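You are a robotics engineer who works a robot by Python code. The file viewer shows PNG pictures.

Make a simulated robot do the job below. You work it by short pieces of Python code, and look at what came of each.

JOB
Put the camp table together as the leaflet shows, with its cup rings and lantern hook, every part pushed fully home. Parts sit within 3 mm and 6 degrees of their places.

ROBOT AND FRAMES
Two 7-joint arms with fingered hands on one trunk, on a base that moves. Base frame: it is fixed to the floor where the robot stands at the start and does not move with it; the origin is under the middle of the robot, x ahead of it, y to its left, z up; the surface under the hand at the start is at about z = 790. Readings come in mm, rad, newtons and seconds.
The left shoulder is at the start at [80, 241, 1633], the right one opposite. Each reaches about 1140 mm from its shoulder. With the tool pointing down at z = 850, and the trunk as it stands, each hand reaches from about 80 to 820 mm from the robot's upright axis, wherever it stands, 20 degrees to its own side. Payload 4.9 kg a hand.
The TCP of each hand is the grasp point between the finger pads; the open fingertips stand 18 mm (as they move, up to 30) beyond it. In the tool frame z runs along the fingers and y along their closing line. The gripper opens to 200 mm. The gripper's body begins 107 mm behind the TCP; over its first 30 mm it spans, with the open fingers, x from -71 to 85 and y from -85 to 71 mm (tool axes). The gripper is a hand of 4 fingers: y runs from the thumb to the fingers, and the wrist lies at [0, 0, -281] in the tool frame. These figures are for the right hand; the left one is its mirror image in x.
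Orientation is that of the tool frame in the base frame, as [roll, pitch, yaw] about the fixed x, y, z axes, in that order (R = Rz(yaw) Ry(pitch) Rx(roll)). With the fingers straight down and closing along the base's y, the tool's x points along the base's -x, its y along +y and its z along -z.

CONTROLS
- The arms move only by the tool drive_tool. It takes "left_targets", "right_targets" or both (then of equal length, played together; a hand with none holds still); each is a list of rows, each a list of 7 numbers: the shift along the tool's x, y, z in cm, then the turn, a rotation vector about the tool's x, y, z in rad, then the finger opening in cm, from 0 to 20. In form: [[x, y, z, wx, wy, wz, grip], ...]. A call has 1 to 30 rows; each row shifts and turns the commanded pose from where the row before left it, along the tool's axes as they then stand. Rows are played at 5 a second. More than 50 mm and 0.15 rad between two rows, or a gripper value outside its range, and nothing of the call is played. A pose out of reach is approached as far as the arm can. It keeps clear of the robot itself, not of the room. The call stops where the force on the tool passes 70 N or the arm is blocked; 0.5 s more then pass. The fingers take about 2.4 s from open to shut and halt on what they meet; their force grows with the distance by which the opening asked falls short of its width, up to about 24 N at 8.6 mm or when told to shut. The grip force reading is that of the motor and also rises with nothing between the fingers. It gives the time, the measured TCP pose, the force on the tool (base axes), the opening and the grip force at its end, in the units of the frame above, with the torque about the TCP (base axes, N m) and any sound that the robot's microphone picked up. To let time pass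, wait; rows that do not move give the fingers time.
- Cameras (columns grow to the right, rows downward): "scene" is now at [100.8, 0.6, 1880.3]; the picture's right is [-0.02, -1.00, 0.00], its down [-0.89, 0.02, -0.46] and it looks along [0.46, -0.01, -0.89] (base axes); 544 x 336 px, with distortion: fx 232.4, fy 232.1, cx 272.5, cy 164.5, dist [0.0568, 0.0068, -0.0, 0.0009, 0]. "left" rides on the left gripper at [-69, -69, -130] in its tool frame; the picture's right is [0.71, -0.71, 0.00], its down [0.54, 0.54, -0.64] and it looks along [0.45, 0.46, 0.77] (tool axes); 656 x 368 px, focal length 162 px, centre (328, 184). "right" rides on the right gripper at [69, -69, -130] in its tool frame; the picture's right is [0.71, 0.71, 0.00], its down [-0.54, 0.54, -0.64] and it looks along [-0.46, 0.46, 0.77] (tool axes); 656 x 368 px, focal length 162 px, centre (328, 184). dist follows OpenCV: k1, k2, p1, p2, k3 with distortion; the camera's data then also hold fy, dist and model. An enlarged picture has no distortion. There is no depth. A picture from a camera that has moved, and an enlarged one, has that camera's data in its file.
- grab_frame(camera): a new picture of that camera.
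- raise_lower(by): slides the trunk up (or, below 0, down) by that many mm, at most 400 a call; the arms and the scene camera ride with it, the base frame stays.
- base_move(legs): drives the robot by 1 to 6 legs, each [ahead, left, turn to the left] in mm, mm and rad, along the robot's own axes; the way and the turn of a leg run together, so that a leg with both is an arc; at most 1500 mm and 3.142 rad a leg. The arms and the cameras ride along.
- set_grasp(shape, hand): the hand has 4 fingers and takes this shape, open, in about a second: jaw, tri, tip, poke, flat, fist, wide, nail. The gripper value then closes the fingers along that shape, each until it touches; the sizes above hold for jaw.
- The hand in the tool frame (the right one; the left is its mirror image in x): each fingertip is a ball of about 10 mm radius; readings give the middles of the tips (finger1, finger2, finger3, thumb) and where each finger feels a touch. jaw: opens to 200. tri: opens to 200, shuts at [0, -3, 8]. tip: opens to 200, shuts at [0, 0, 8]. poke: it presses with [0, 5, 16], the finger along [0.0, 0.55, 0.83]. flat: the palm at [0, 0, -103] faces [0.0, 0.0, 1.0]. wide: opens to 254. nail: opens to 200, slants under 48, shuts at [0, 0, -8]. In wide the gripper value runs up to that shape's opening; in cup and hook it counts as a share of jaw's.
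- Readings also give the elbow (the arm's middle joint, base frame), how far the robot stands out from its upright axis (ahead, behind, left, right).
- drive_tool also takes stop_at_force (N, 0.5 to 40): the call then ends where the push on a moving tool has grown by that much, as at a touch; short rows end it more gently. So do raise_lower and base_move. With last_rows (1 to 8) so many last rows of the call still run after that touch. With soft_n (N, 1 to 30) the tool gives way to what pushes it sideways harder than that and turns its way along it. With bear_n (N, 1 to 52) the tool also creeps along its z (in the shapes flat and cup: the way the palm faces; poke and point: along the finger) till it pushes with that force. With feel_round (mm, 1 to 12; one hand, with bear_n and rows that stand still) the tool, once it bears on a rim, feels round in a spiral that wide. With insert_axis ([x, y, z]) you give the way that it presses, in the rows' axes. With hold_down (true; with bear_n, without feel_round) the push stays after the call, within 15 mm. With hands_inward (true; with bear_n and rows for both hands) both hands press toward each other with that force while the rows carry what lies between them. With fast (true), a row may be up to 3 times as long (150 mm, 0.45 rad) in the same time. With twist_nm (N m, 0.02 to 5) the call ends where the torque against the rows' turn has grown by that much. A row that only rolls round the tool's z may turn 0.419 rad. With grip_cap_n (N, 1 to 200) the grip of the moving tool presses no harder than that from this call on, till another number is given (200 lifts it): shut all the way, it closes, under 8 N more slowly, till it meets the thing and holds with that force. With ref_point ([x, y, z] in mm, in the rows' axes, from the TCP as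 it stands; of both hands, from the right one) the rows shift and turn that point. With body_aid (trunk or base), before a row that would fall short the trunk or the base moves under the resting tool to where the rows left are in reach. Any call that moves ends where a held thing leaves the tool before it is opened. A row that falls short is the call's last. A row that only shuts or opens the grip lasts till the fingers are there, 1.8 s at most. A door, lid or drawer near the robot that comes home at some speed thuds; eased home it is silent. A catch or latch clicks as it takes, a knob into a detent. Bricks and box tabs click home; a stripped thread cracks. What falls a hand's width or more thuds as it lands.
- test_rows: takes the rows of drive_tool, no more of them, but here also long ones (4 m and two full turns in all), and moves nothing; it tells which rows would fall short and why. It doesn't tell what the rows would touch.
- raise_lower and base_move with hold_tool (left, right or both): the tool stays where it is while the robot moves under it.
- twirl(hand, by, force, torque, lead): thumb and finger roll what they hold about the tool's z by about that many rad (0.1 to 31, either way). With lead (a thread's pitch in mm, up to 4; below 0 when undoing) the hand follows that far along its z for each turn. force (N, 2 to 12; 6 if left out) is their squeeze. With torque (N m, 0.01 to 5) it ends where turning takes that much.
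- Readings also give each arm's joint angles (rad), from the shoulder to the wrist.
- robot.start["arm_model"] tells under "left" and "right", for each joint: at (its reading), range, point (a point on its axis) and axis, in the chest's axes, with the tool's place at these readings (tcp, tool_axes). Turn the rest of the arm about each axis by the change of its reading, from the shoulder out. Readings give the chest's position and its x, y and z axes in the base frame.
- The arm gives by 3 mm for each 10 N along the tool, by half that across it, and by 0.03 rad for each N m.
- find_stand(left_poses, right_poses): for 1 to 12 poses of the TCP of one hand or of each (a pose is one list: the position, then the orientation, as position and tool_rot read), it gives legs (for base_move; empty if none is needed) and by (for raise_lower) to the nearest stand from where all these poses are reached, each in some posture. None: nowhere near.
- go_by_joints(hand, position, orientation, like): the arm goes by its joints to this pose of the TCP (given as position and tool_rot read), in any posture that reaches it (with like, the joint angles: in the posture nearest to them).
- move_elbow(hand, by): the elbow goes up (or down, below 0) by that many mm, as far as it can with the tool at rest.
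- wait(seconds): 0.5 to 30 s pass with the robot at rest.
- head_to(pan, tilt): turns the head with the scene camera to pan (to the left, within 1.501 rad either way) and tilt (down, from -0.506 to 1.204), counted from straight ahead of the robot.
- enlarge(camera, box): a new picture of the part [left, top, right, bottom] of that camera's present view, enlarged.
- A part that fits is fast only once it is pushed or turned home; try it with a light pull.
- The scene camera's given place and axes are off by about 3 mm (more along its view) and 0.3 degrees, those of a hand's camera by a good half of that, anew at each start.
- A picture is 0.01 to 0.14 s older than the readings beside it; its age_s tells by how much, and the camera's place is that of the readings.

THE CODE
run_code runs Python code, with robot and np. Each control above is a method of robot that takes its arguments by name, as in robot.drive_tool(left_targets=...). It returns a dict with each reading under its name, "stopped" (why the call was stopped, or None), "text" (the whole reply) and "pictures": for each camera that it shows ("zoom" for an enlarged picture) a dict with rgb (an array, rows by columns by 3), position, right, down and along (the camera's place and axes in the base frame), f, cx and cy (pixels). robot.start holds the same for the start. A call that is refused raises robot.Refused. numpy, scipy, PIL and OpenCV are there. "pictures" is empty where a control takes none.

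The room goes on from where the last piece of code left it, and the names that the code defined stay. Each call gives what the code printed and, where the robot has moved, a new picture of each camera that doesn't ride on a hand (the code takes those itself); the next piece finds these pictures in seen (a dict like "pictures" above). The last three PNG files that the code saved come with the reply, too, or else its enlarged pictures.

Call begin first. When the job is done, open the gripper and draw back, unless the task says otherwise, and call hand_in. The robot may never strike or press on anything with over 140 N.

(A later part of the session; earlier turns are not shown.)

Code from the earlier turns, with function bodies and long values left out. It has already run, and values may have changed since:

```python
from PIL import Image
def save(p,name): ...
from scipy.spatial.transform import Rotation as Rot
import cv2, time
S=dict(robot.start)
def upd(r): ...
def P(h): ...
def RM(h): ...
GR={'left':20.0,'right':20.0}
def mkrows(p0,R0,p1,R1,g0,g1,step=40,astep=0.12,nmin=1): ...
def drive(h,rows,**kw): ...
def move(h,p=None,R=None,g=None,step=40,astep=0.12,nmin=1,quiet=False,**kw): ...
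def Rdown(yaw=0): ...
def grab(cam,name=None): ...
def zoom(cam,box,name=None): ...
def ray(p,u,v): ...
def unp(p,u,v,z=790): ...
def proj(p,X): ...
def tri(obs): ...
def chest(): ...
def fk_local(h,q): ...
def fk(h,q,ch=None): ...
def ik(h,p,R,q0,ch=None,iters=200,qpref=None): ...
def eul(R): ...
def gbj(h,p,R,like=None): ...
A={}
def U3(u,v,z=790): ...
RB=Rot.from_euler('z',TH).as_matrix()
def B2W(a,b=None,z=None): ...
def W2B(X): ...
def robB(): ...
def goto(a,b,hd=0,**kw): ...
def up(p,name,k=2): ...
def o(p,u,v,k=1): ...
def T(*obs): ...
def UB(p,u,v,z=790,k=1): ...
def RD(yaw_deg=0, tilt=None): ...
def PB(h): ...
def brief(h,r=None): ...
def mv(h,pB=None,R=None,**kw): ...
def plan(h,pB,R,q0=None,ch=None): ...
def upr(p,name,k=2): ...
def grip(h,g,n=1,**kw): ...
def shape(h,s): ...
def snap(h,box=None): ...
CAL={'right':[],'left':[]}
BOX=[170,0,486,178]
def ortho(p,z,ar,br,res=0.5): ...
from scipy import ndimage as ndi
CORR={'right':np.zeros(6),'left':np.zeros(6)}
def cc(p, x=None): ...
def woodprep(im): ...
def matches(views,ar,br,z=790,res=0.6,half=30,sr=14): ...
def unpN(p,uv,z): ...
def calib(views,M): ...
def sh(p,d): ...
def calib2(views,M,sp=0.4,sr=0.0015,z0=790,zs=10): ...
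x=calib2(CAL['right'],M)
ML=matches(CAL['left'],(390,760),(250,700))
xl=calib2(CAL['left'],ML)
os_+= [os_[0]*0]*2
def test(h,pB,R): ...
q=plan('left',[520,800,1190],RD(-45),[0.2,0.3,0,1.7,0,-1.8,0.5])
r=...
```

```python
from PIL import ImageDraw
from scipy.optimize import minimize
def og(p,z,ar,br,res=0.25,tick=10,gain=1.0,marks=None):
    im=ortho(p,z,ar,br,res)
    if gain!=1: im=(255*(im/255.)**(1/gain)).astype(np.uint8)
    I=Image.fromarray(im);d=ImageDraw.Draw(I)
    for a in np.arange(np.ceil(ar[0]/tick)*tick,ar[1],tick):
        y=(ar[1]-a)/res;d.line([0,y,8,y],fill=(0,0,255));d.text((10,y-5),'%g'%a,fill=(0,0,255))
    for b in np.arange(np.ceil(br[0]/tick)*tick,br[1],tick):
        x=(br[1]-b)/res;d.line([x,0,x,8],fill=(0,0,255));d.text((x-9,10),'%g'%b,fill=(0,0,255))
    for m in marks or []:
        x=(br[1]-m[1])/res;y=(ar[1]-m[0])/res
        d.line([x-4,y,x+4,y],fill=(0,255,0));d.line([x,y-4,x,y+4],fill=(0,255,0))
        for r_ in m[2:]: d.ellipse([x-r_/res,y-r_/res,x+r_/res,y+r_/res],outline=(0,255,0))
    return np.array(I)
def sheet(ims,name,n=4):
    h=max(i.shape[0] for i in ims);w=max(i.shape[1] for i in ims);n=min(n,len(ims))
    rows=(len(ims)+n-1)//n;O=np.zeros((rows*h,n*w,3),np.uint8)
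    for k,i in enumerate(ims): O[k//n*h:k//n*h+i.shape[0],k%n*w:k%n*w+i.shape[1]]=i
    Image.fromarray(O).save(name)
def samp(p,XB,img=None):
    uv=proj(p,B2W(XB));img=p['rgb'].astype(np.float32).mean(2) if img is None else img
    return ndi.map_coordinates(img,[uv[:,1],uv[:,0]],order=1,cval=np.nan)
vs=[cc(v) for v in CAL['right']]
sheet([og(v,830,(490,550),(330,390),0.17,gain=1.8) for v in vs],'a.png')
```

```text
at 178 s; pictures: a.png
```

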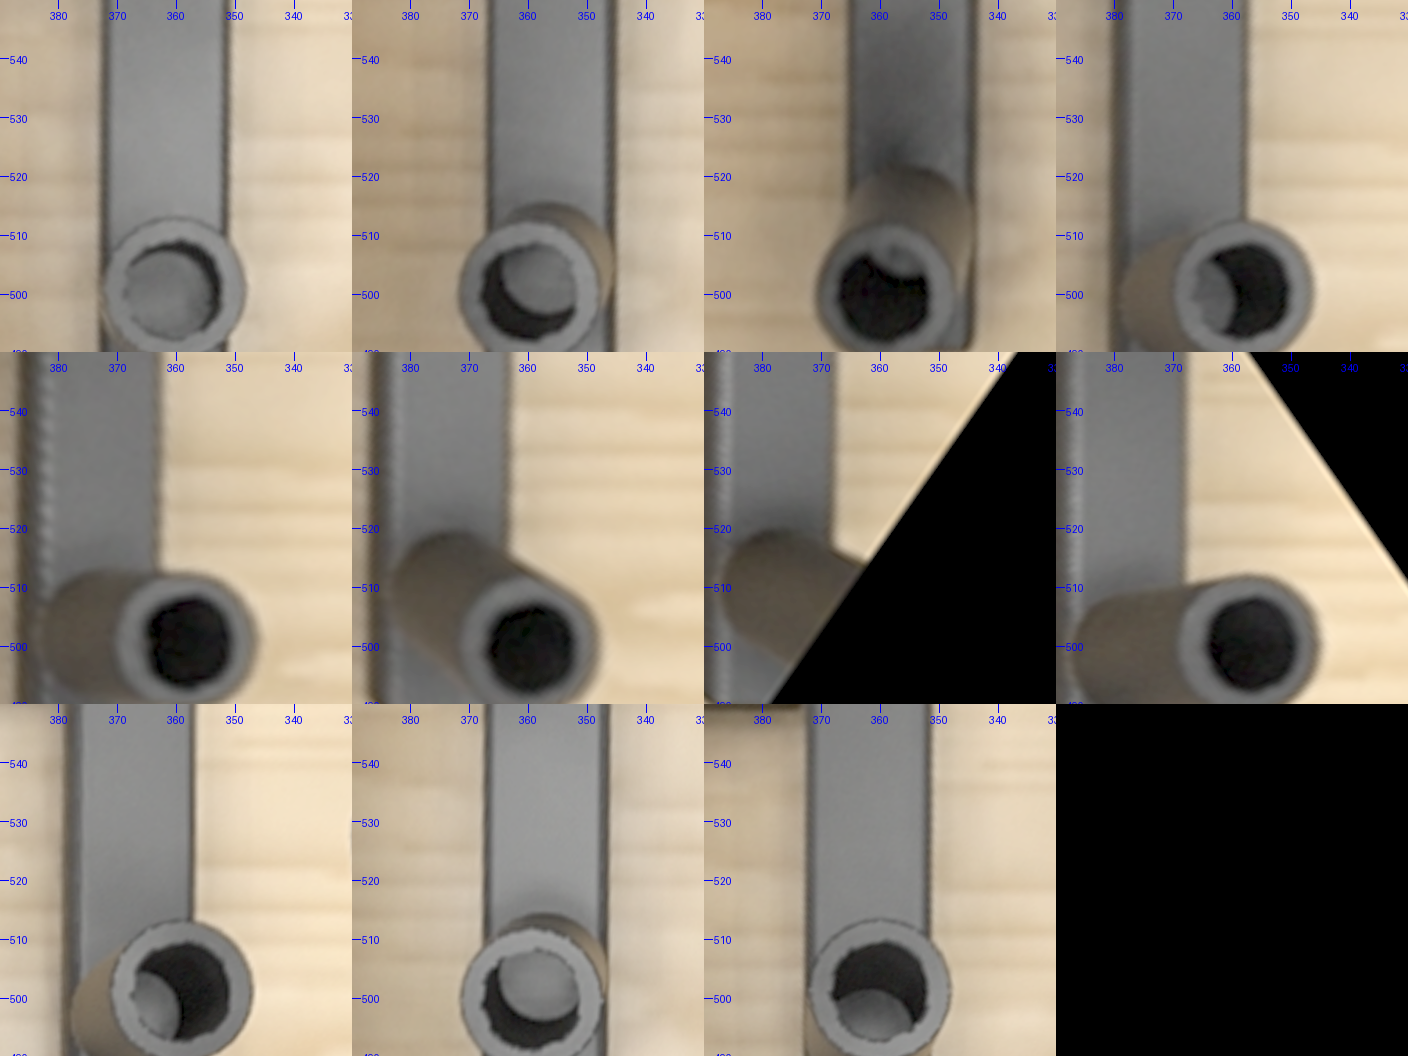

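```python
ANG=np.linspace(0,2*np.pi,72,endpoint=False)
def cscore(p,img,c,rs,d=0.6):
    s=0
    for r_,sg in rs:
        u=np.stack([np.cos(ANG),np.sin(ANG),0*ANG],1)
        g=samp(p,np.array(c)+u*(r_+d),img)-samp(p,np.array(c)+u*(r_-d),img)
        g=np.nan_to_num(g); g=np.abs(g) if sg==0 else g*sg
        s+=np.mean(np.tanh(g/0.25))
    return s
def logimg(p,ch=None,sig=0.6):
    f=p['rgb'].astype(np.float32); f=f.mean(2) if ch is None else f[...,ch]
    return np.log(cv2.GaussianBlur(f,(0,0),sig)+10)
def cfit(p,c,rs,rad=4,img=None,d=0.6):
    img=logimg(p) if img is None else img
    best=(-9,None)
    for da in np.arange(-rad,rad+.1,0.8):
        for db in np.arange(-rad,rad+.1,0.8):
            s=cscore(p,img,[c[0]+da,c[1]+db,c[2]],rs,max(d,0.8))
            if s>best[0]: best=(s,[c[0]+da,c[1]+db])
    s=minimize(lambda x:-cscore(p,img,[x[0],x[1],c[2]],rs,d),best[1],method='Nelder-Mead',options=dict(xatol=0.02,fatol=1e-4,initial_simplex=np.array(best[1])+np.array([[0,0],[.4,0],[0,.4]])))
    return np.r_[s.x,c[2]],-s.fun
def mfit(vs,c,rs,rad=4,thr=0.7,verbose=False,**kw):
    obs=[]
    for v in vs:
        uv=proj(v,B2W(c))
        if not(15<uv[0]<v['rgb'].shape[1]-15 and 15<uv[1]<v['rgb'].shape[0]-15): continue
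        x,s=cfit(v,c,rs,rad,**kw)
        if verbose: print('  ',x.round(2),round(s,2))
        if s>thr: obs.append((v,*proj(v,B2W(x))))
    return T(*obs) if len(obs)>1 else None
for h in('right','left'):
    vs=[cc(v) for v in CAL[h]]
    for c in([500,360,827],[660,358,827],[502,590,827],[662,588,827]):
        c=np.array(c,float)+([0,0,0] if h=='right' else [-4,-2,4])
        print(h,mfit(vs,c,[(8,1),(12,0)],6,0.9))
```

```text
right (array([500.5, 359.7, 832.3]), [0.94, 0.48, 0.46, 0.83, 0.62, 0.99, 0.83, 0.16, 0.25, 0.43])
right (array([650.6, 358.8, 833.2]), [0.92, 0.52, 1.06, 1.11, 0.3, 1.02, 1.06, 0.67])
right (array([502.6, 590.3, 833.9]), [0.53, 0.95, 1.01, 0.54])
right (array([653.5, 589.3, 831.6]), [0.24, 0.71, 0.48])
left (array([500.7, 359.6, 836.5]), [1.03, 0.59, 0.38, 0.29, 0.68])
left (array([649.9, 358.8, 837.3]), [0.58, 0.27, 1.23, 1.38, 1.51, 0.81, 0.94])
left (array([501.8, 589.1, 835.6]), [1.21, 0.8, 1.06, 0.54, 1.57, 0.98, 1.53])
left (array([651.7, 587.2, 838.3]), [1.31, 1.1, 0.87, 0.86])
at 178 s; pictures: none, as the robot has not moved
```

```python
SOCK={'FR':[500.6,359.6],'BR':[650.2,358.8],'FL':[502.0,589.6],'BL':[652.2,588.3]}
def js(h): print(h,S[h+'_joint angles'],'elbow',W2B(S[h+'_elbow']).round())
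ra,rb,_=robB();zc=S['chest position'][2]
grip('right',3)
r=mv('right',[ra+330,rb-620,zc-620],RD(-60));js('right')
r=mv('right',[ra+120,rb-680,zc-640],RD(-90));js('right')
print(S['stands out'])
for zs in(1450,1500,1550):
    ch=(B2W(66,740,zs),RB)
    for tgt in([936,991,910],[801,1000,910],[984,988,975],[900,990,1090],[500,360,930],[650,360,1090],[500,590,1090],[700,800,1200]):
        print(zs,tgt,end=' ');plan('left',tgt,RD(-135),[0.2,0.6,-0.3,1.4,0.2,-1.7,-0.7],ch)
```

```text
right B [ 331.4  -66.5 1185.3] yaw,tb,ta [-59.74  -0.01   0.27] F [-0.4 -0.1  0.1] T [-0.    0.01  0.  ] w 29.3 gf 0.2 stop None
right [0.679, 0.031, 0.298, 1.906, -0.003, -1.936, -1.518] elbow [ 109.  269. 1361.]
right B [ 117.6 -130.1 1162.9] yaw,tb,ta [-89.99  -0.44  -0.4 ] F [-0.3  0.1  0.3] T [-0.02 -0.01  0.  ] w 29.3 gf 0.0 stop None
right [0.909, -0.014, 0.557, 1.895, 0.016, -1.874, -1.471] elbow [  75.  276. 1356.]
[614.0, 300.0, 346.0, 762.0]
1450 [936, 991, 910] q [ 0.11  0.93 -0.28  0.69  0.23 -1.6  -0.72] err 0.0 0.0 elbow [ 522. 1010. 1218.] wrist [ 936.  991. 1191.]
1450 [801, 1000, 910] q [ 0.24  0.54 -0.31  1.4   0.17 -1.92 -0.7 ] err 0.0 0.0 elbow [ 400. 1029. 1088.] wrist [ 801. 1000. 1191.]
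1450 [984, 988, 975] q [ 0.03  1.25 -0.26  0.19  0.25 -1.44 -0.77] err 1.7 0.003 elbow [ 577.  984. 1350.] wrist [ 982.  988. 1256.]
1450 [900, 990, 1090] q [ 0.32  0.98 -0.6   1.16  0.55 -1.98 -0.5 ] err 5.2 0.019 elbow [ 519. 1080. 1233.] wrist [ 900.  990. 1371.]
1450 [500, 360, 930] q [-0.83  0.69 -0.38  1.21  0.25 -1.86  0.41] err 0.0 0.0 elbow [ 342.  736. 1132.] wrist [ 500.  360. 1211.]
1450 [650, 360, 1090] q [-0.77  1.04 -0.26  0.93  0.25 -1.94  0.21] err 0.0 0.0 elbow [ 424.  690. 1259.] wrist [ 650.  360. 1371.]
1450 [500, 590, 1090] q [ 0.1   1.01 -1.34  2.    1.12 -1.98  0.95] err 0.0 0.0 elbow [ 527.  977. 1224.] wrist [ 500.  590. 1371.]
1450 [700, 800, 1200] q [ 0.49  1.25 -1.22  1.84  1.34 -1.98  0.45] err 0.0 0.0 elbow [ 537. 1149. 1326.] wrist [ 700.  800. 1481.]
1500 [936, 991, 910] q [ 0.08  0.97 -0.28  0.49  0.23 -1.45 -0.74] err 0.0 0.0 elbow [ 531. 1001. 1282.] wrist [ 936.  991. 1191.]
1500 [801, 1000, 910] q [ 0.24  0.51 -0.32  1.32  0.16 -1.81 -0.71] err 0.0 0.0 elbow [ 391. 1026. 1132.] wrist [ 801. 1000. 1191.]
1500 [984, 988, 975] q [ 0.02  1.25 -0.3   0.06  0.3  -1.31 -0.78] err 16.7 0.007 elbow [ 560.  994. 1342.] wrist [ 966.  986. 1260.]
1500 [900, 990, 1090] q [ 0.16  0.87 -0.28  1.13  0.23 -1.98 -0.67] err 0.0 0.0 elbow [ 506. 1026. 1245.] wrist [ 900.  990. 1371.]
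1500 [500, 360, 930] q [-0.83  0.67 -0.39  1.12  0.25 -1.75  0.4 ] err 0.0 0.0 elbow [ 337.  740. 1176.] wrist [ 500.  360. 1211.]
1500 [650, 360, 1090] q [-0.77  1.   -0.28  0.89  0.25 -1.86  0.21] err 0.0 0.0 elbow [ 419.  695. 1292.] wrist [ 650.  360. 1371.]
1500 [500, 590, 1090] q [ 0.11  0.89 -1.35  1.97  0.98 -1.98  0.87] err 0.0 0.0 elbow [ 497.  980. 1229.] wrist [ 500.  590. 1371.]
1500 [700, 800, 1200] q [ 0.5   1.15 -1.24  1.84  1.22 -1.98  0.41] err 0.0 0.0 elbow [ 522. 1143. 1331.] wrist [ 700.  800. 1481.]
1550 [936, 991, 910] q [ 0.09  0.96 -0.39  0.4   0.33 -1.33 -0.72] err 9.7 0.004 elbow [ 555.  979. 1379.] wrist [ 927.  989. 1195.]
1550 [801, 1000, 910] q [ 0.23  0.5  -0.32  1.22  0.15 -1.7  -0.71] err 0.0 0.0 elbow [ 387. 1024. 1178.] wrist [ 801. 1000. 1191.]
1550 [984, 988, 975] q [ 0.09  1.02 -0.38  0.47  0.32 -1.43 -0.71] err 26.0 0.018 elbow [ 565.  980. 1407.] wrist [ 955.  985. 1265.]
1550 [900, 990, 1090] q [ 0.16  0.83 -0.29  1.07  0.22 -1.89 -0.68] err 0.0 0.0 elbow [ 496. 1024. 1281.] wrist [ 900.  990. 1371.]
1550 [500, 360, 930] q [-0.85  0.67 -0.39  1.01  0.24 -1.64  0.39] err 0.0 0.0 elbow [ 332.  739. 1223.] wrist [ 500.  360. 1211.]
1550 [650, 360, 1090] q [-0.77  0.97 -0.29  0.82  0.24 -1.76  0.2 ] err 0.0 0.0 elbow [ 413.  698. 1331.] wrist [ 650.  360. 1371.]
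1550 [500, 590, 1090] q [ 0.13  0.76 -1.35  1.93  0.82 -1.98  0.75] err 0.0 0.0 elbow [ 458.  979. 1233.] wrist [ 500.  590. 1371.]
1550 [700, 800, 1200] q [ 0.5   1.03 -1.24  1.82  1.09 -1.98  0.35] err 0.0 0.0 elbow [ 502. 1134. 1335.] wrist [ 700.  800. 1481.]
at 186 s; pictures: scene
```

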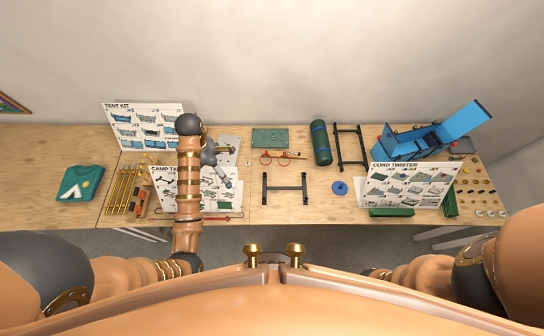

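```python
r=mv('left',[720,760,1180],RD(-135));js('left')
r=goto(55,740)
print(S['stands out'],PB('left'),PB('right'))
def trunk(z,hold=None):
    by=z-S['chest position'][2]
    while abs(by)>1:
        d=float(np.clip(by,-400,400));by-=d
        r=upd(robot.raise_lower(by=d,**({'hold_tool':hold} if hold else {})))
        if r['stopped']: break
    print('chest',S['chest position'],S.get('stopped'))
trunk(1580,'left');js('left');brief('left')
p=snap('left');save(p,'a.png')
```

```text
left B [ 720.2  759.4 1177.6] yaw,tb,ta [-134.97    0.18   -0.23] F [ 0.7 -0.1 -0.2] T [ 0.   -0.01 -0.01] w 199.9 gf 0.1 stop None
left [-0.079, 0.431, 0.058, 1.354, -0.019, -1.784, -0.752] elbow [ 303.  775. 1414.]
base [ 57.415 744.819  -0.008] None
[815.0, 300.0, 333.0, 757.0] [ 776.75394789  956.0348291  1177.6       ] [ 174.19687166   63.56626389 1164.9       ]
chest [268.2, 696.0, 1716.1] None
left [-0.08, 0.473, 0.059, 1.506, -0.026, -1.972, -0.754] elbow [ 375.  965. 1335.]
left B [ 775.5  951.5 1180.3] yaw,tb,ta [-134.79   -0.11   -0.19] F [ 0.2 -0.8 -0.6] T [0.01 0.   0.03] w 199.9 gf 0.1 stop None
at 192 s; pictures: scene, a.png
```

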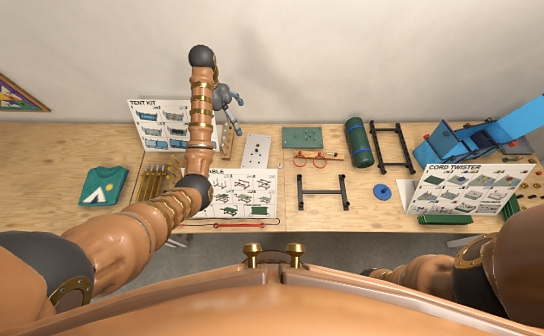

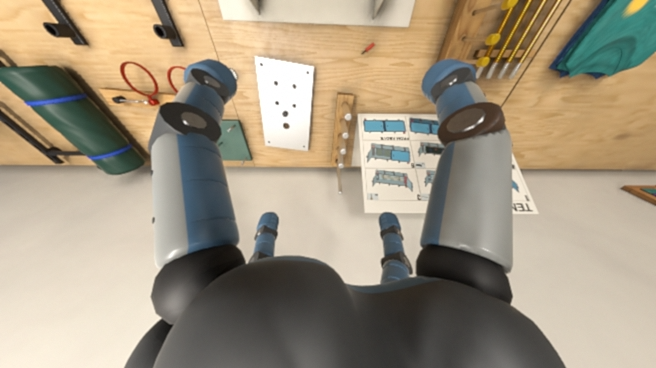

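```python
LV=[]
def boxat(h,XB,w=110):
    p=grab(h);uv=proj(p,B2W(XB));W_,H_=p['rgb'].shape[1],p['rgb'].shape[0];hh=w*H_/W_
    x0=np.clip(uv[0]-w/2,0,W_-w);y0=np.clip(uv[1]-hh/2,0,H_-hh)
    return [round(x0),round(y0),round(x0+w),round(y0+hh)]
def look(h,XB,w=110): return cc(snap(h,boxat(h,XB,w)))
r=mv('left',[800,990,1110],RD(-135))
trunk(1600,'left');js('left')
for pos in([800,1000,1110],[830,880,1100],[880,1000,1110]):
    r=mv('left',pos,RD(-135));upd(robot.wait(seconds=0.5));js('left')
    LV.append(look('left',[900,1000,930],240))
for i,v in enumerate(LV): up(v,'abc'[i]+'.png',2)
```

```text
left B [ 798.3  992.6 1108.9] yaw,tb,ta [-134.91    0.06   -0.27] F [-1.1 -0.3  0.7] T [0.02 0.02 0.  ] w 199.9 gf 0.0 stop None
chest [267.1, 694.8, 1599.9] None
left [-0.272, 0.595, 0.442, 1.48, -0.262, -2.012, -0.988] elbow [ 412.  925. 1247.]
left B [ 800.1 1000.3 1110.8] yaw,tb,ta [-135.25   -0.02   -0.11] F [-0.  -1.4  0.5] T [ 0.   -0.01 -0.01] w 199.9 gf 0.2 stop None
left [-0.272, 0.602, 0.464, 1.482, -0.281, -2.014, -1.023] elbow [ 415.  925. 1248.]
left B [ 828.6  880.  1098.8] yaw,tb,ta [-134.79    0.27    0.35] F [0.6 0.6 0.9] T [ 0.02 -0.02 -0.03] w 199.9 gf 0.1 stop None
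left [-0.394, 0.674, 0.422, 1.319, -0.279, -1.937, -0.815] elbow [ 427.  879. 1272.]
left B [ 878.4  998.8 1111.2] yaw,tb,ta [-134.91   -0.19    0.06] F [-0.3 -0.4 -0.3] T [ 0.03 -0.02 -0.04] w 199.9 gf 0.1 stop None
left [-0.195, 0.78, 0.424, 1.159, -0.309, -1.871, -0.983] elbow [ 474.  931. 1307.]
at 206 s; pictures: scene, a.png, b.png, c.png
```

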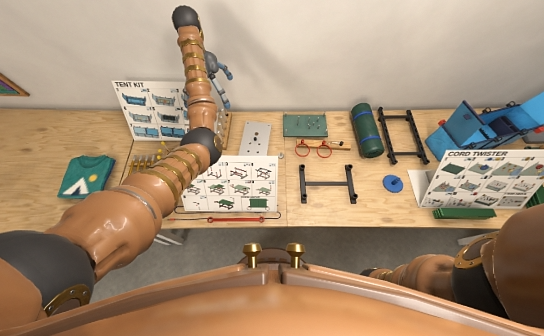

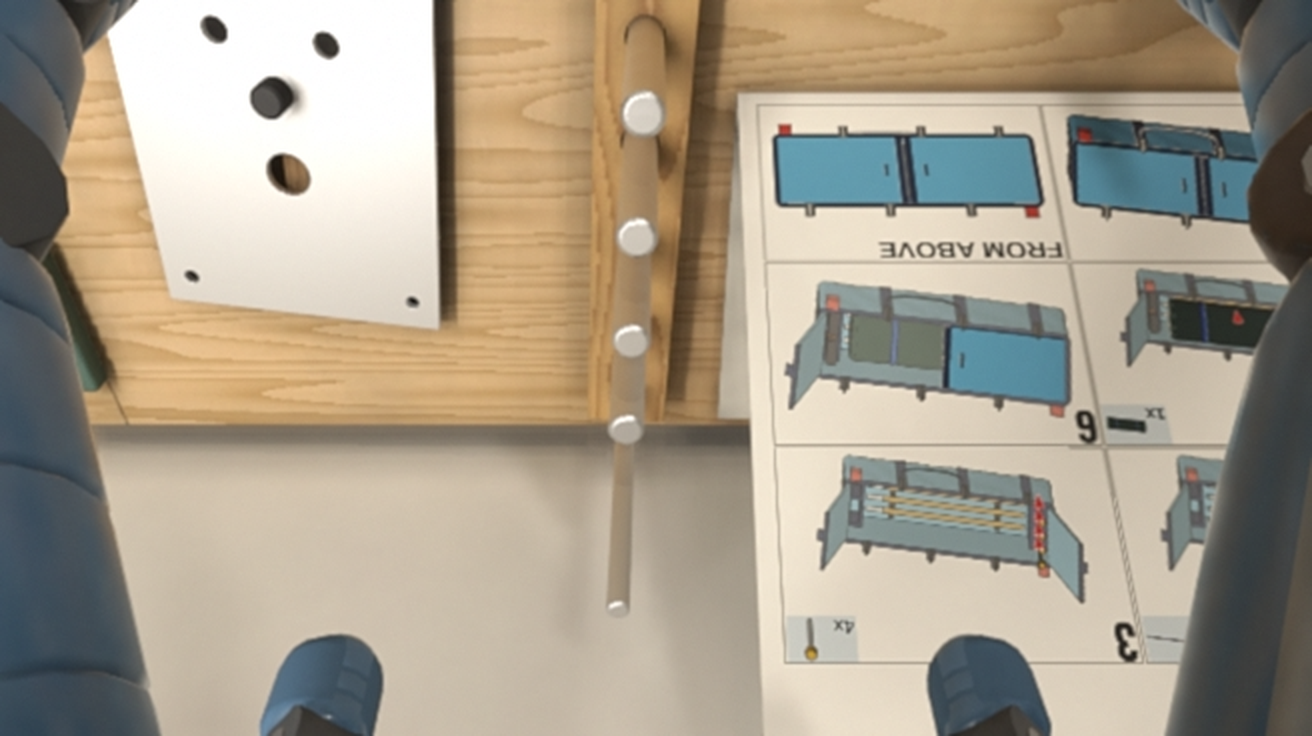

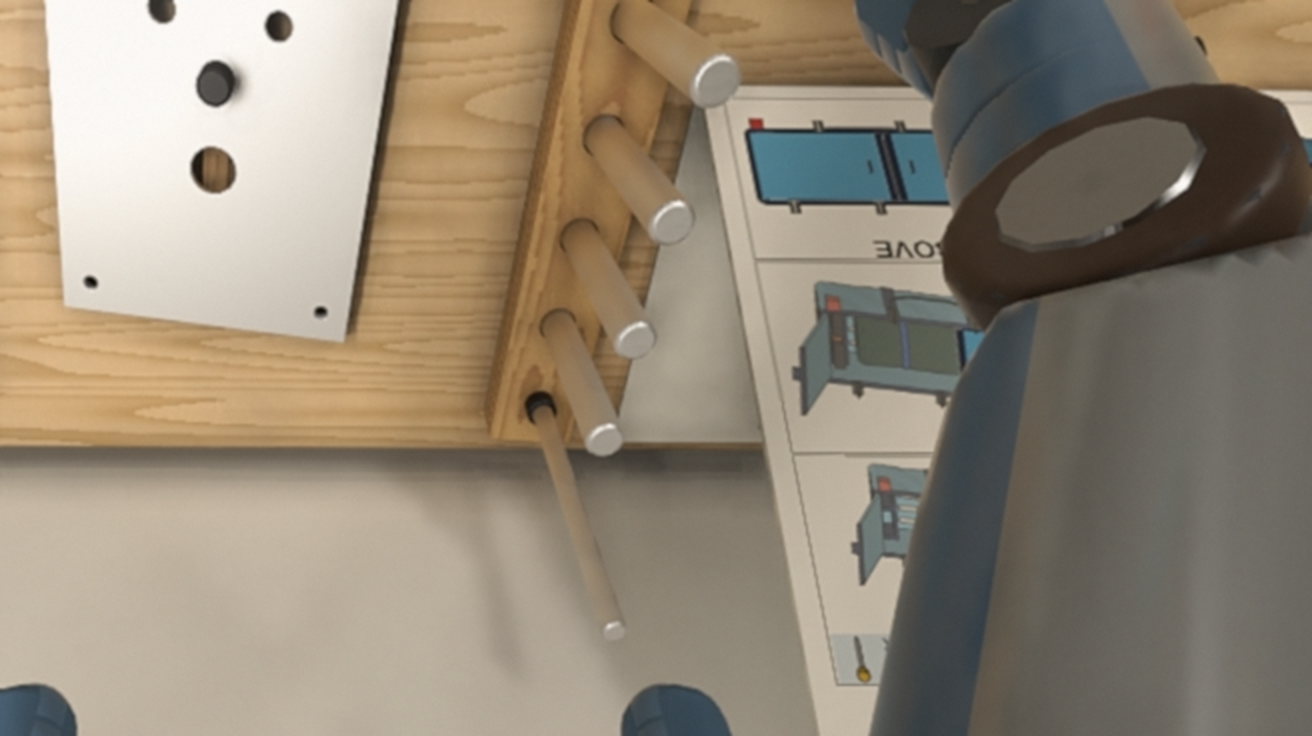

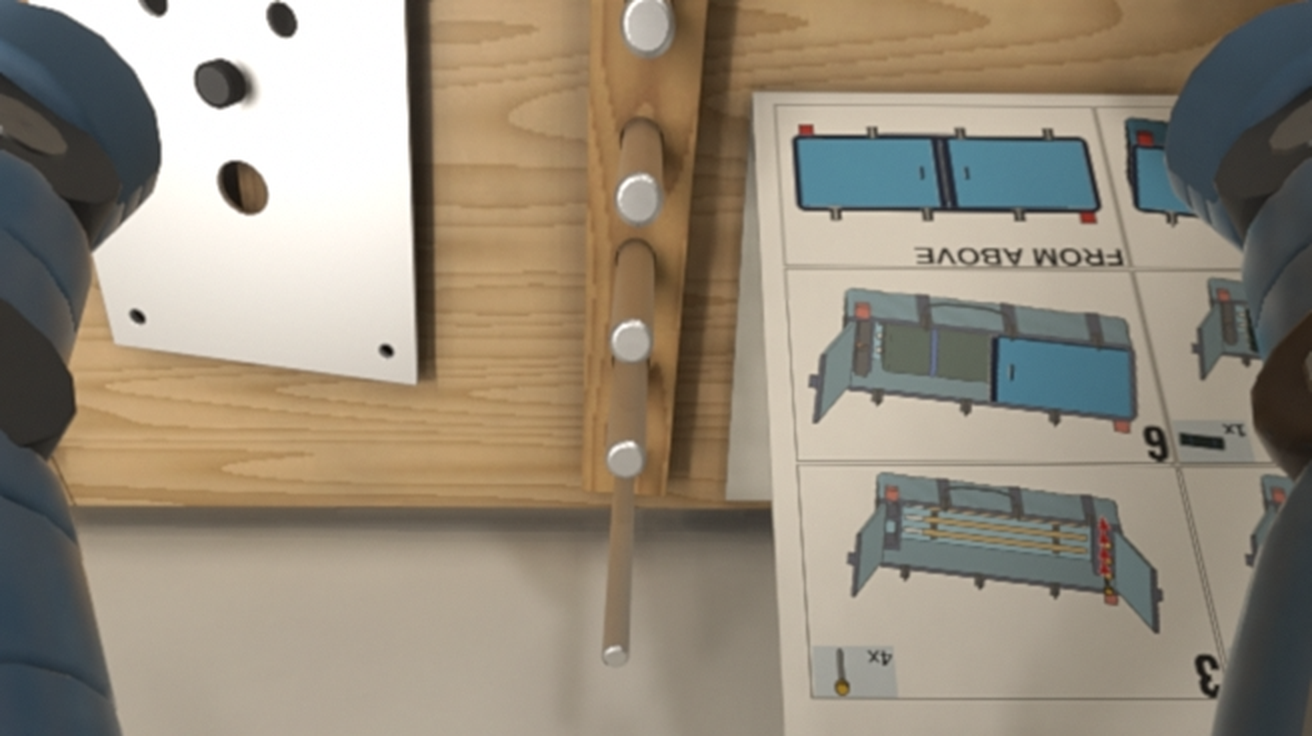

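```python
a,b,c=LV
tops=[((644,113),(715,80),(648,24)),((636,236),(671,221),(639,198)),((631,340),(634,339),(631,341)),((625,429),(603,439),(625,459)),((617,608),(613,631),(615,656))]
LEG=[]
for t_ in tops:
    X=T(o(a,*t_[0],2),o(b,*t_[1],2),o(c,*t_[2],2));print(X);LEG.append(X[0])
print('leaflet corner',T(o(a,738,93,2),o(c,753,93,2)),UB(a,738,93,793,2))
print('plate corner',T(o(a,439,329,2),o(b,345,341,2),o(c,416,384,2)))
print('leaf icon',T(o(a,810,653,2),o(b,864,675,2),o(c,843,688,2)))
print('pole shadow',T(o(b,515,668,2),o(a,585,632,2)))
print('back edge',UB(a,300,424,790,2),UB(c,300,504,790,2),UB(b,300,447,790,2))
print('wall shadow',T(o(a,300,445,2),o(c,262,535,2)))
print(mfit(LV,LEG[1],[(7.5,0)],2,0.3,True))
sheet([og(v,LEG[1][2],(825,870),(975,1020),0.12) for v in LV],'a.png')
# painting on wall
t1=A['top'];t2=A['top2']
print('painting corner',T(o(t1,122,153,3),o(t2,99,107)))
```

```text
(array([801.8, 996.8, 920.7]), [0.53, 0.58, 0.9])
(array([847. , 993.5, 920.8]), [0.65, 0.59, 0.88])
(array([892.9, 990.5, 920.2]), [0.57, 0.57, 0.92])
(array([938.3, 987.2, 920.7]), [0.69, 0.42, 0.73])
(array([983.3, 984.3, 987.6]), [1.05, 0.47, 0.77])
leaflet corner (array([ 835. , 1041.7,  781.2]), [0.11, 0.11]) [ 831.6 1040.5  793. ]
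plate corner (array([953.8, 879.8, 805.3]), [0.69, 0.85, 1.25])
leaf icon (array([ 965.7, 1058.7, 1026. ]), [0.92, 0.4, 0.81])
pole shadow (array([1059.5,  963.6,  936.8]), [1.89, 1.89])
back edge [1029.5  777.2  790. ] [1031.   797.2  790. ] [1030.8  854.   790. ]
wall shadow (array([1066.7,  758. ,  763.7]), [1.32, 1.32])
   [847.02 993.16 920.8 ] 0.71
   [846.99 993.61 920.8 ] 0.5
   [847.84 993.55 920.8 ] 0.62
(array([847.4, 993.5, 920.5]), [0.41, 0.38, 0.51])
painting corner (array([1033.5, 1954.7,  900.3]), [1.26, 1.26])
at 206 s; pictures: a.png
```

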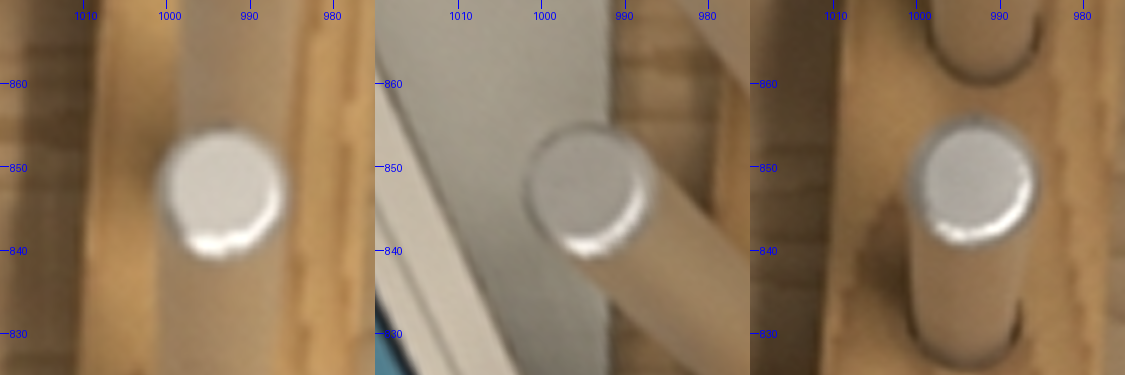

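```python
def fine(h,pB=None,R=None,n=3,tol=0.5,atol=0.2,quiet=False,**kw):
    pB=PB(h) if pB is None else np.array(pB,float);R=RM(h) if R is None else R
    for i in range(n+1):
        e=np.linalg.norm(PB(h)-pB);ae=np.degrees(np.linalg.norm(Rot.from_matrix(RM(h).T@R).as_rotvec()))
        if e<tol and ae<atol: break
        r=mv(h,pB,R,quiet=True,**kw)
        if r['stopped']: break
    if not quiet: brief(h)
r=mv('left',[802,960,1110],RD(-135))
shape('left','tri');grip('left',5,2)
fine('left',[801.8,996.8,1000],RD(-135))
fine('left',[801.8,996.8,950],RD(-135));js('left')
v=look('left',LEG[0],160);up(v,'a.png',2)
print(cfit(v,LEG[0],[(7.5,0)],2))
print(S['left_fingertips'])
sheet([og(v,LEG[0][2],(780,825),(975,1020),0.1,marks=[[*LEG[0][:2],7.5]])],'b.png')
```

```text
left B [ 803.9  962.8 1110.4] yaw,tb,ta [-135.25   -0.23   -0.15] F [-0.   0.5  0.2] T [0.02 0.02 0.04] w 199.9 gf 0.1 stop None
left B [800.6 996.7 999.9] yaw,tb,ta [-135.19    0.23   -0.1 ] F [-0.   0.5  0.5] T [-0.01 -0.    0.02] w 49.2 gf 0.0 stop None
left B [801.2 995.8 950.2] yaw,tb,ta [-134.62   -0.15   -0.14] F [ 0.1 -0.4  0. ] T [-0.01 -0.    0.01] w 49.2 gf 0.1 stop None
left [-0.251, 0.524, 0.468, 1.201, -0.222, -1.672, -0.955] elbow [ 386.  937. 1230.]
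(array([803.17132483, 997.35724468, 920.7       ]), np.float64(0.7161526083946228))
[[-34.3, 0.0, 8.1], [-0.2, 34.4, 8.1], [34.0, 0.3, 8.1], [-0.7, -35.0, 7.6]]
at 216 s; pictures: scene, a.png, b.png
```

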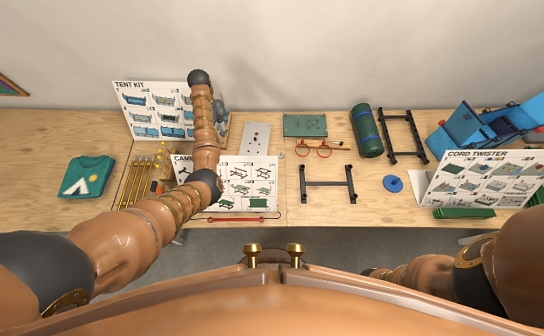

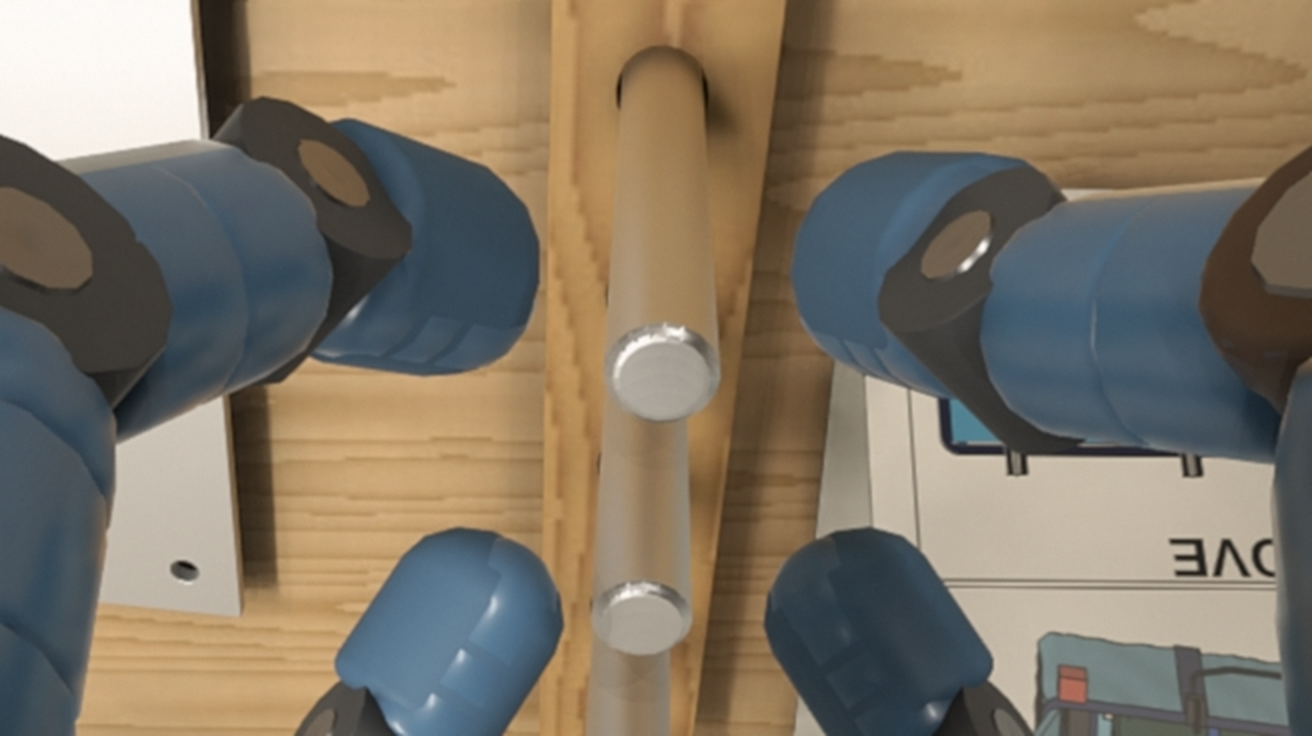

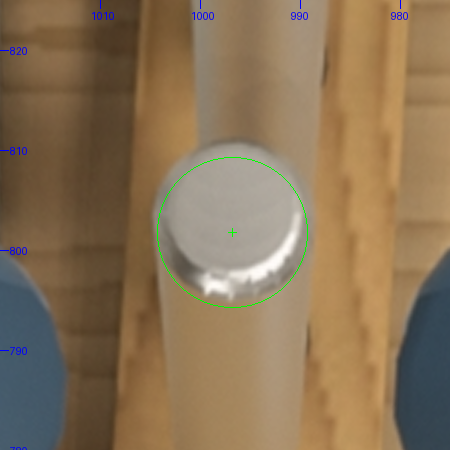

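```python
r=mv('left',[802.5,996.8,900],RD(-135),stop_at_force=5)
fine('left',[802.5,996.8,900],RD(-135),n=1)
r=grip('left',0,3);brief('left');print(r['text'])
v=look('left',[802,997,870],200);up(v,'a.png',2)
```

```text
left B [802.4 995.8 898.7] yaw,tb,ta [-135.14    0.14   -0.19] F [-0.2  0.6  0.2] T [-0.01 -0.01  0.  ] w 49.2 gf 0.1 stop None
left B [801.7 997.8 898.9] yaw,tb,ta [-135.25    0.14    0.23] F [ 0.4  0.8 -0.3] T [-0.   -0.03 -0.05] w 49.2 gf 0.0 stop None
left B [802.8 997.5 899.1] yaw,tb,ta [-135.25    0.06    0.31] F [ 0.2 -0.7 -0.6] T [0.03 0.03 0.  ] w 12.7 gf 24.3 stop None
time: 221.8
left_position: [1054.5, 726.3, 899.1]
left_tool_rot: [-3.137, -0.003, 0.491]
left_ft_force: [0.0, -0.7, -0.6]
left_mean force: [-0.14, 0.03, 0.01]
left_torque: [0.04, 0.02, 0.0]
left_gripper_width: 12.7
left_finger_force: 24.3
left_shape: tri
left_fingertips: [[-13.7, -0.3, 7.8], [-0.6, 14.0, 6.8], [13.6, 0.7, 8.1], [-0.1, -15.0, 7.1]]
left_touch: [[-7.4, -0.9, 8.4], [-0.7, 7.3, 6.9], [8.1, -0.5, 7.1], [-0.1, -10.1, 6.9]]
left_joint angles: [-0.227, 0.532, 0.454, 1.061, -0.229, -1.548, -0.944]
left_elbow: [644.5, 791.6, 1229.9]
right_position: [183.5, 7.3, 956.2]
right_tool_rot: [3.138, 0.005, 1.285]
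right_ft_force: [1.1, -0.6, -0.3]
right_mean force: [0.22, -0.04, -0.06]
right_torque: [0.04, 0.03, -0.04]
right_gripper_width: 29.3
right_finger_force: 0.0
right_shape: jaw
right_fingertips: [[25.1, -0.1, 7.2], [0.2, 24.1, 8.5], [-24.9, -0.5, 8.3], [-0.4, -23.3, 8.6]]
right_joint angles: [0.876, -0.01, 0.592, 1.892, 0.014, -1.876, -1.477]
right_elbow: [262.4, 411.0, 1149.7]
left joints allow a turn about the tool's z of: [2.269, -4.363]
trunk travel left (down, up): [-616.0, 224.0]
robot x, y, heading: [268.0, 697.3, -0.298]
stands out: [820.0, 300.0, 333.0, 762.0]
chest position: [267.4, 695.4, 1598.5]
chest axes: [[0.9552, -0.2959, -0.0028], [0.296, 0.9552, 0.0012], [0.0024, -0.0019, 1.0]]
head pan, tilt: [0.0, 1.098]
at 222 s; pictures: scene, a.png
```

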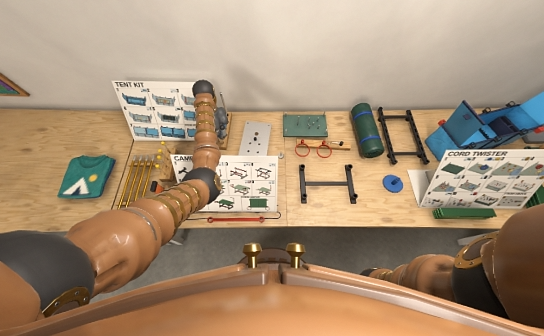

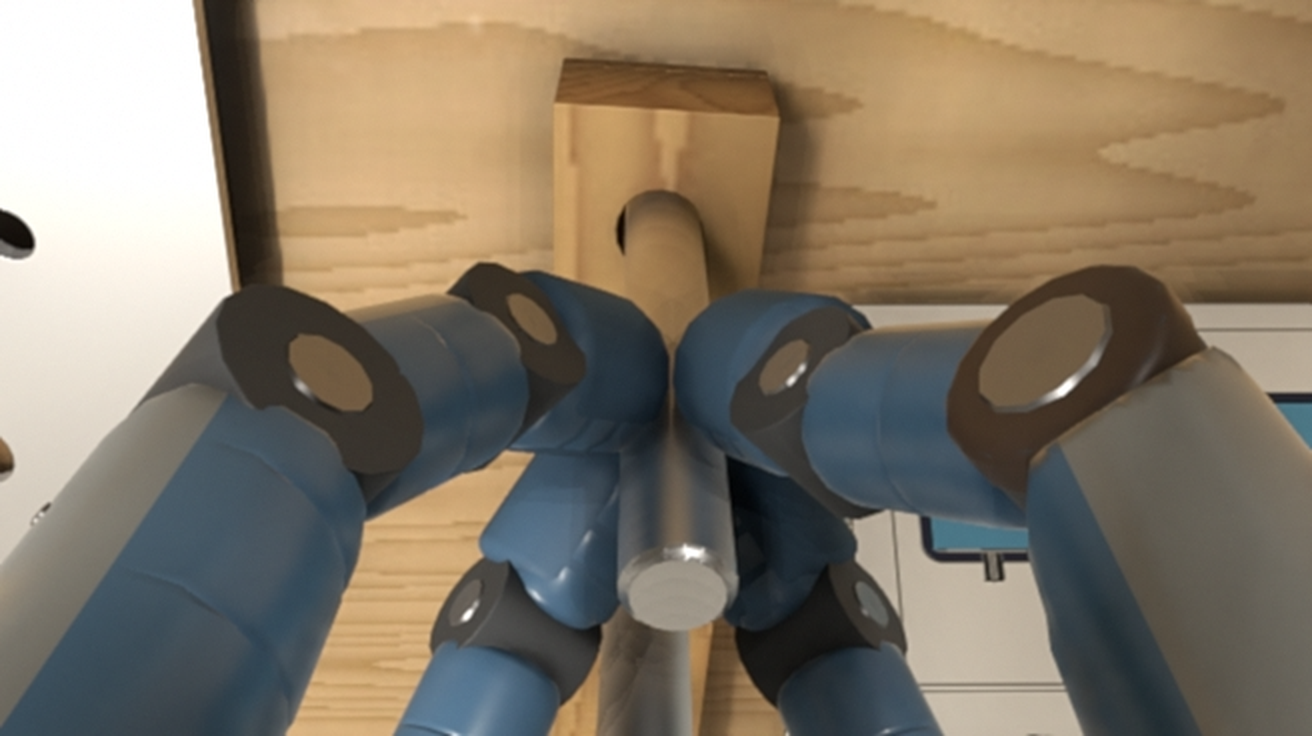

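```python
p0=PB('left')
r=mv('left',p0+[0,0,45],None,step=10,stop_at_force=8)
if not r['stopped']:
    r=mv('left',p0+[0,0,150],RD(-135))
    v=look('left',PB('left')-[0,0,50],200);up(v,'a.png',2)
```

```text
left B [802.6 996.4 944.7] yaw,tb,ta [-135.25    0.06    0.31] F [-0.2  0.3 -0.2] T [-0.04  0.03  0.03] w 12.7 gf 24.3 stop None
left B [ 802.6  997.8 1051.4] yaw,tb,ta [-134.68   -0.23   -0.06] F [ 0.3 -0.2 -1. ] T [ 0.01 -0.04  0.02] w 12.7 gf 23.7 stop None
at 225 s; pictures: scene, a.png
```

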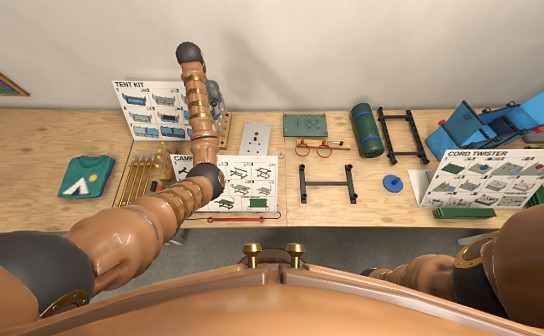

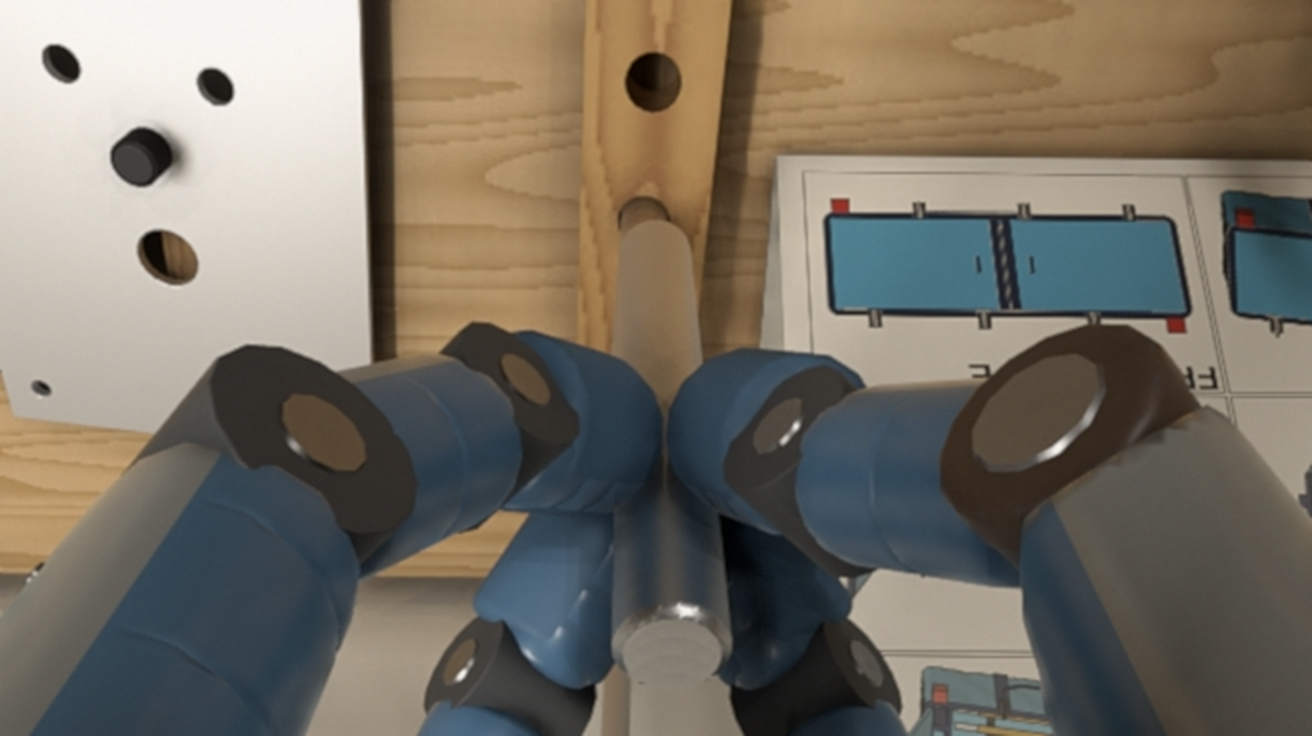

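```python
r=mv('left',[790,600,1050],RD(-135));js('left')
r=mv('left',[652,588,990],RD(-135));js('left')
fine('left',[652,588.3,960],RD(-135),n=1)
v=look('left',[652,588,845],110);up(v,'a.png',2)
def lookS(XB,w=90):
    p=grab('scene');uv=proj(p,B2W(XB));hh=w*333/544
    x0=np.clip(uv[0]-w/2,0,544-w);y0=np.clip(uv[1]-hh/2,0,336-hh)
    return zoom('scene',[round(x0),round(y0),round(x0+w),round(y0+hh)])
s=lookS([652,588,870]);up(s,'b.png',2)
```

```text
left B [ 789.3  599.5 1049.3] yaw,tb,ta [-135.08    0.1    -0.15] F [ 0.3  0.7 -0.6] T [-0.   -0.02 -0.05] w 12.8 gf 23.9 stop None
left [-0.689, 0.789, 0.368, 0.97, -0.257, -1.717, -0.389] elbow [ 408.  772. 1309.]
left B [649.5 591.3 989.6] yaw,tb,ta [-135.08    0.02   -0.23] F [-0.8 -1.   0.1] T [-0.01  0.04  0.03] w 12.8 gf 23.7 stop None
left [-0.916, 0.478, 0.414, 1.356, -0.187, -1.791, -0.274] elbow [ 294.  805. 1220.]
left B [653.4 586.7 958.5] yaw,tb,ta [-134.74   -0.27    0.14] F [-0.5 -0.1  0.1] T [ 0.03 -0.01 -0.01] w 12.8 gf 23.9 stop None
at 231 s; pictures: scene, a.png, b.png
```

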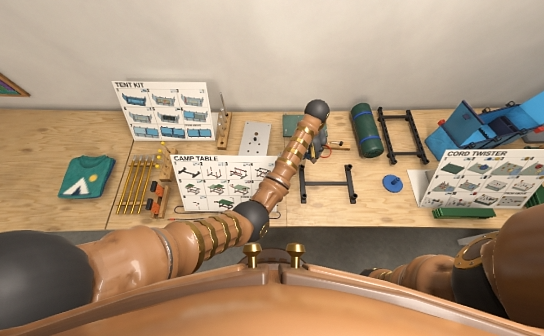

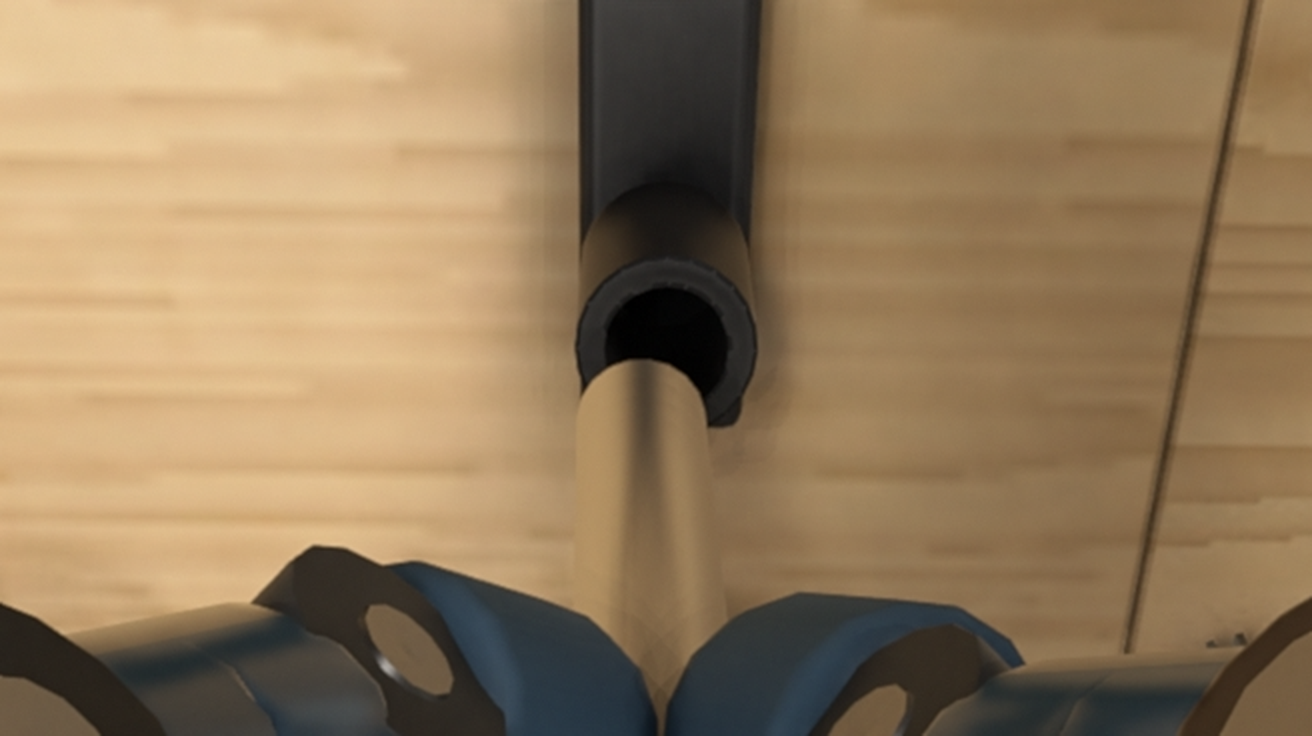

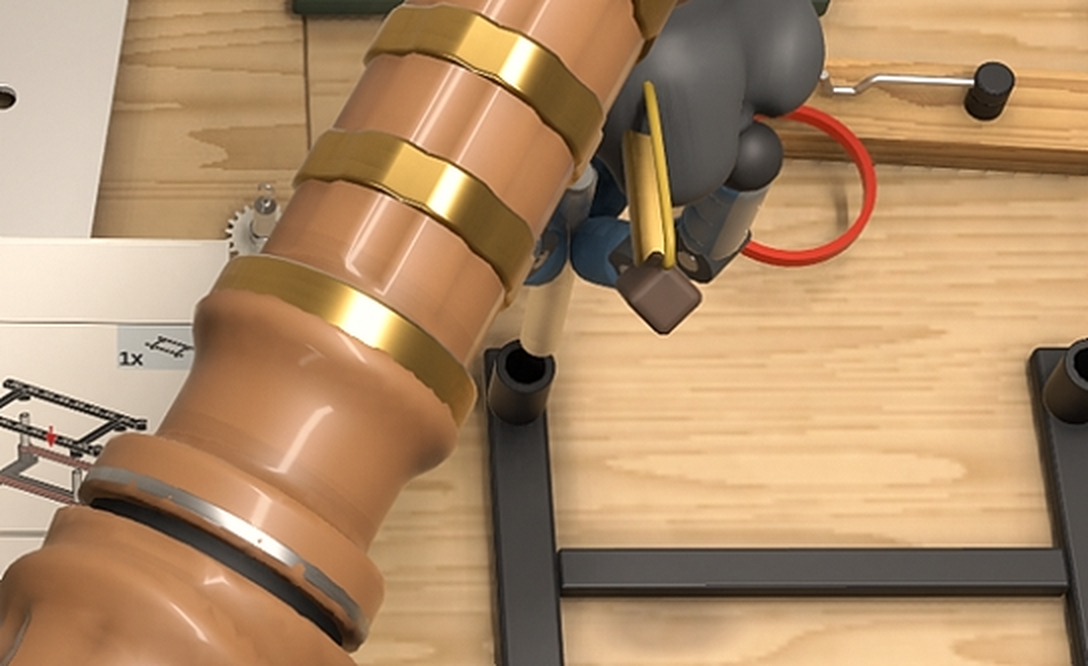

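```python
sc,s_=cfit(v,[652,588,836.5],[(8,1),(12,0)],4);print('socket',sc,s_)
for L in(100,104,108,112):
    z=PB('left')[2]-L
    print(L,cfit(v,[654,586,z],[(7.75,0)],5),UB(v,643,359,z,2),np.linalg.norm(UB(v,577,425,z,2)-UB(v,709,425,z,2)))
sheet([og(v,PB('left')[2]-106,(630,680),(560,610),0.1,gain=1.5),og(v,836.5,(630,680),(560,610),0.1,gain=1.5,marks=[[*sc[:2],8,12]])],'a.png')
```

```text
socket [652.13234558 588.95246429 836.5       ] 1.372902512550354
100 (array([652.58364258, 586.08737793, 858.5       ]), np.float64(0.5651096701622009)) [645.6 585.9 858.5] 16.30030674558004
104 (array([654.12347412, 585.98120728, 854.5       ]), np.float64(0.5651876330375671)) [647.2 585.9 854.5] 16.600301202086687
108 (array([647.14349365, 588.99762878, 850.5       ]), np.float64(0.7837927341461182)) [648.7 585.9 850.5] 16.900295855398486
112 (array([648.55186768, 589.10889282, 846.5       ]), np.float64(0.7863794565200806)) [650.3 585.9 846.5] 17.200290695217962
at 231 s; pictures: a.png
```

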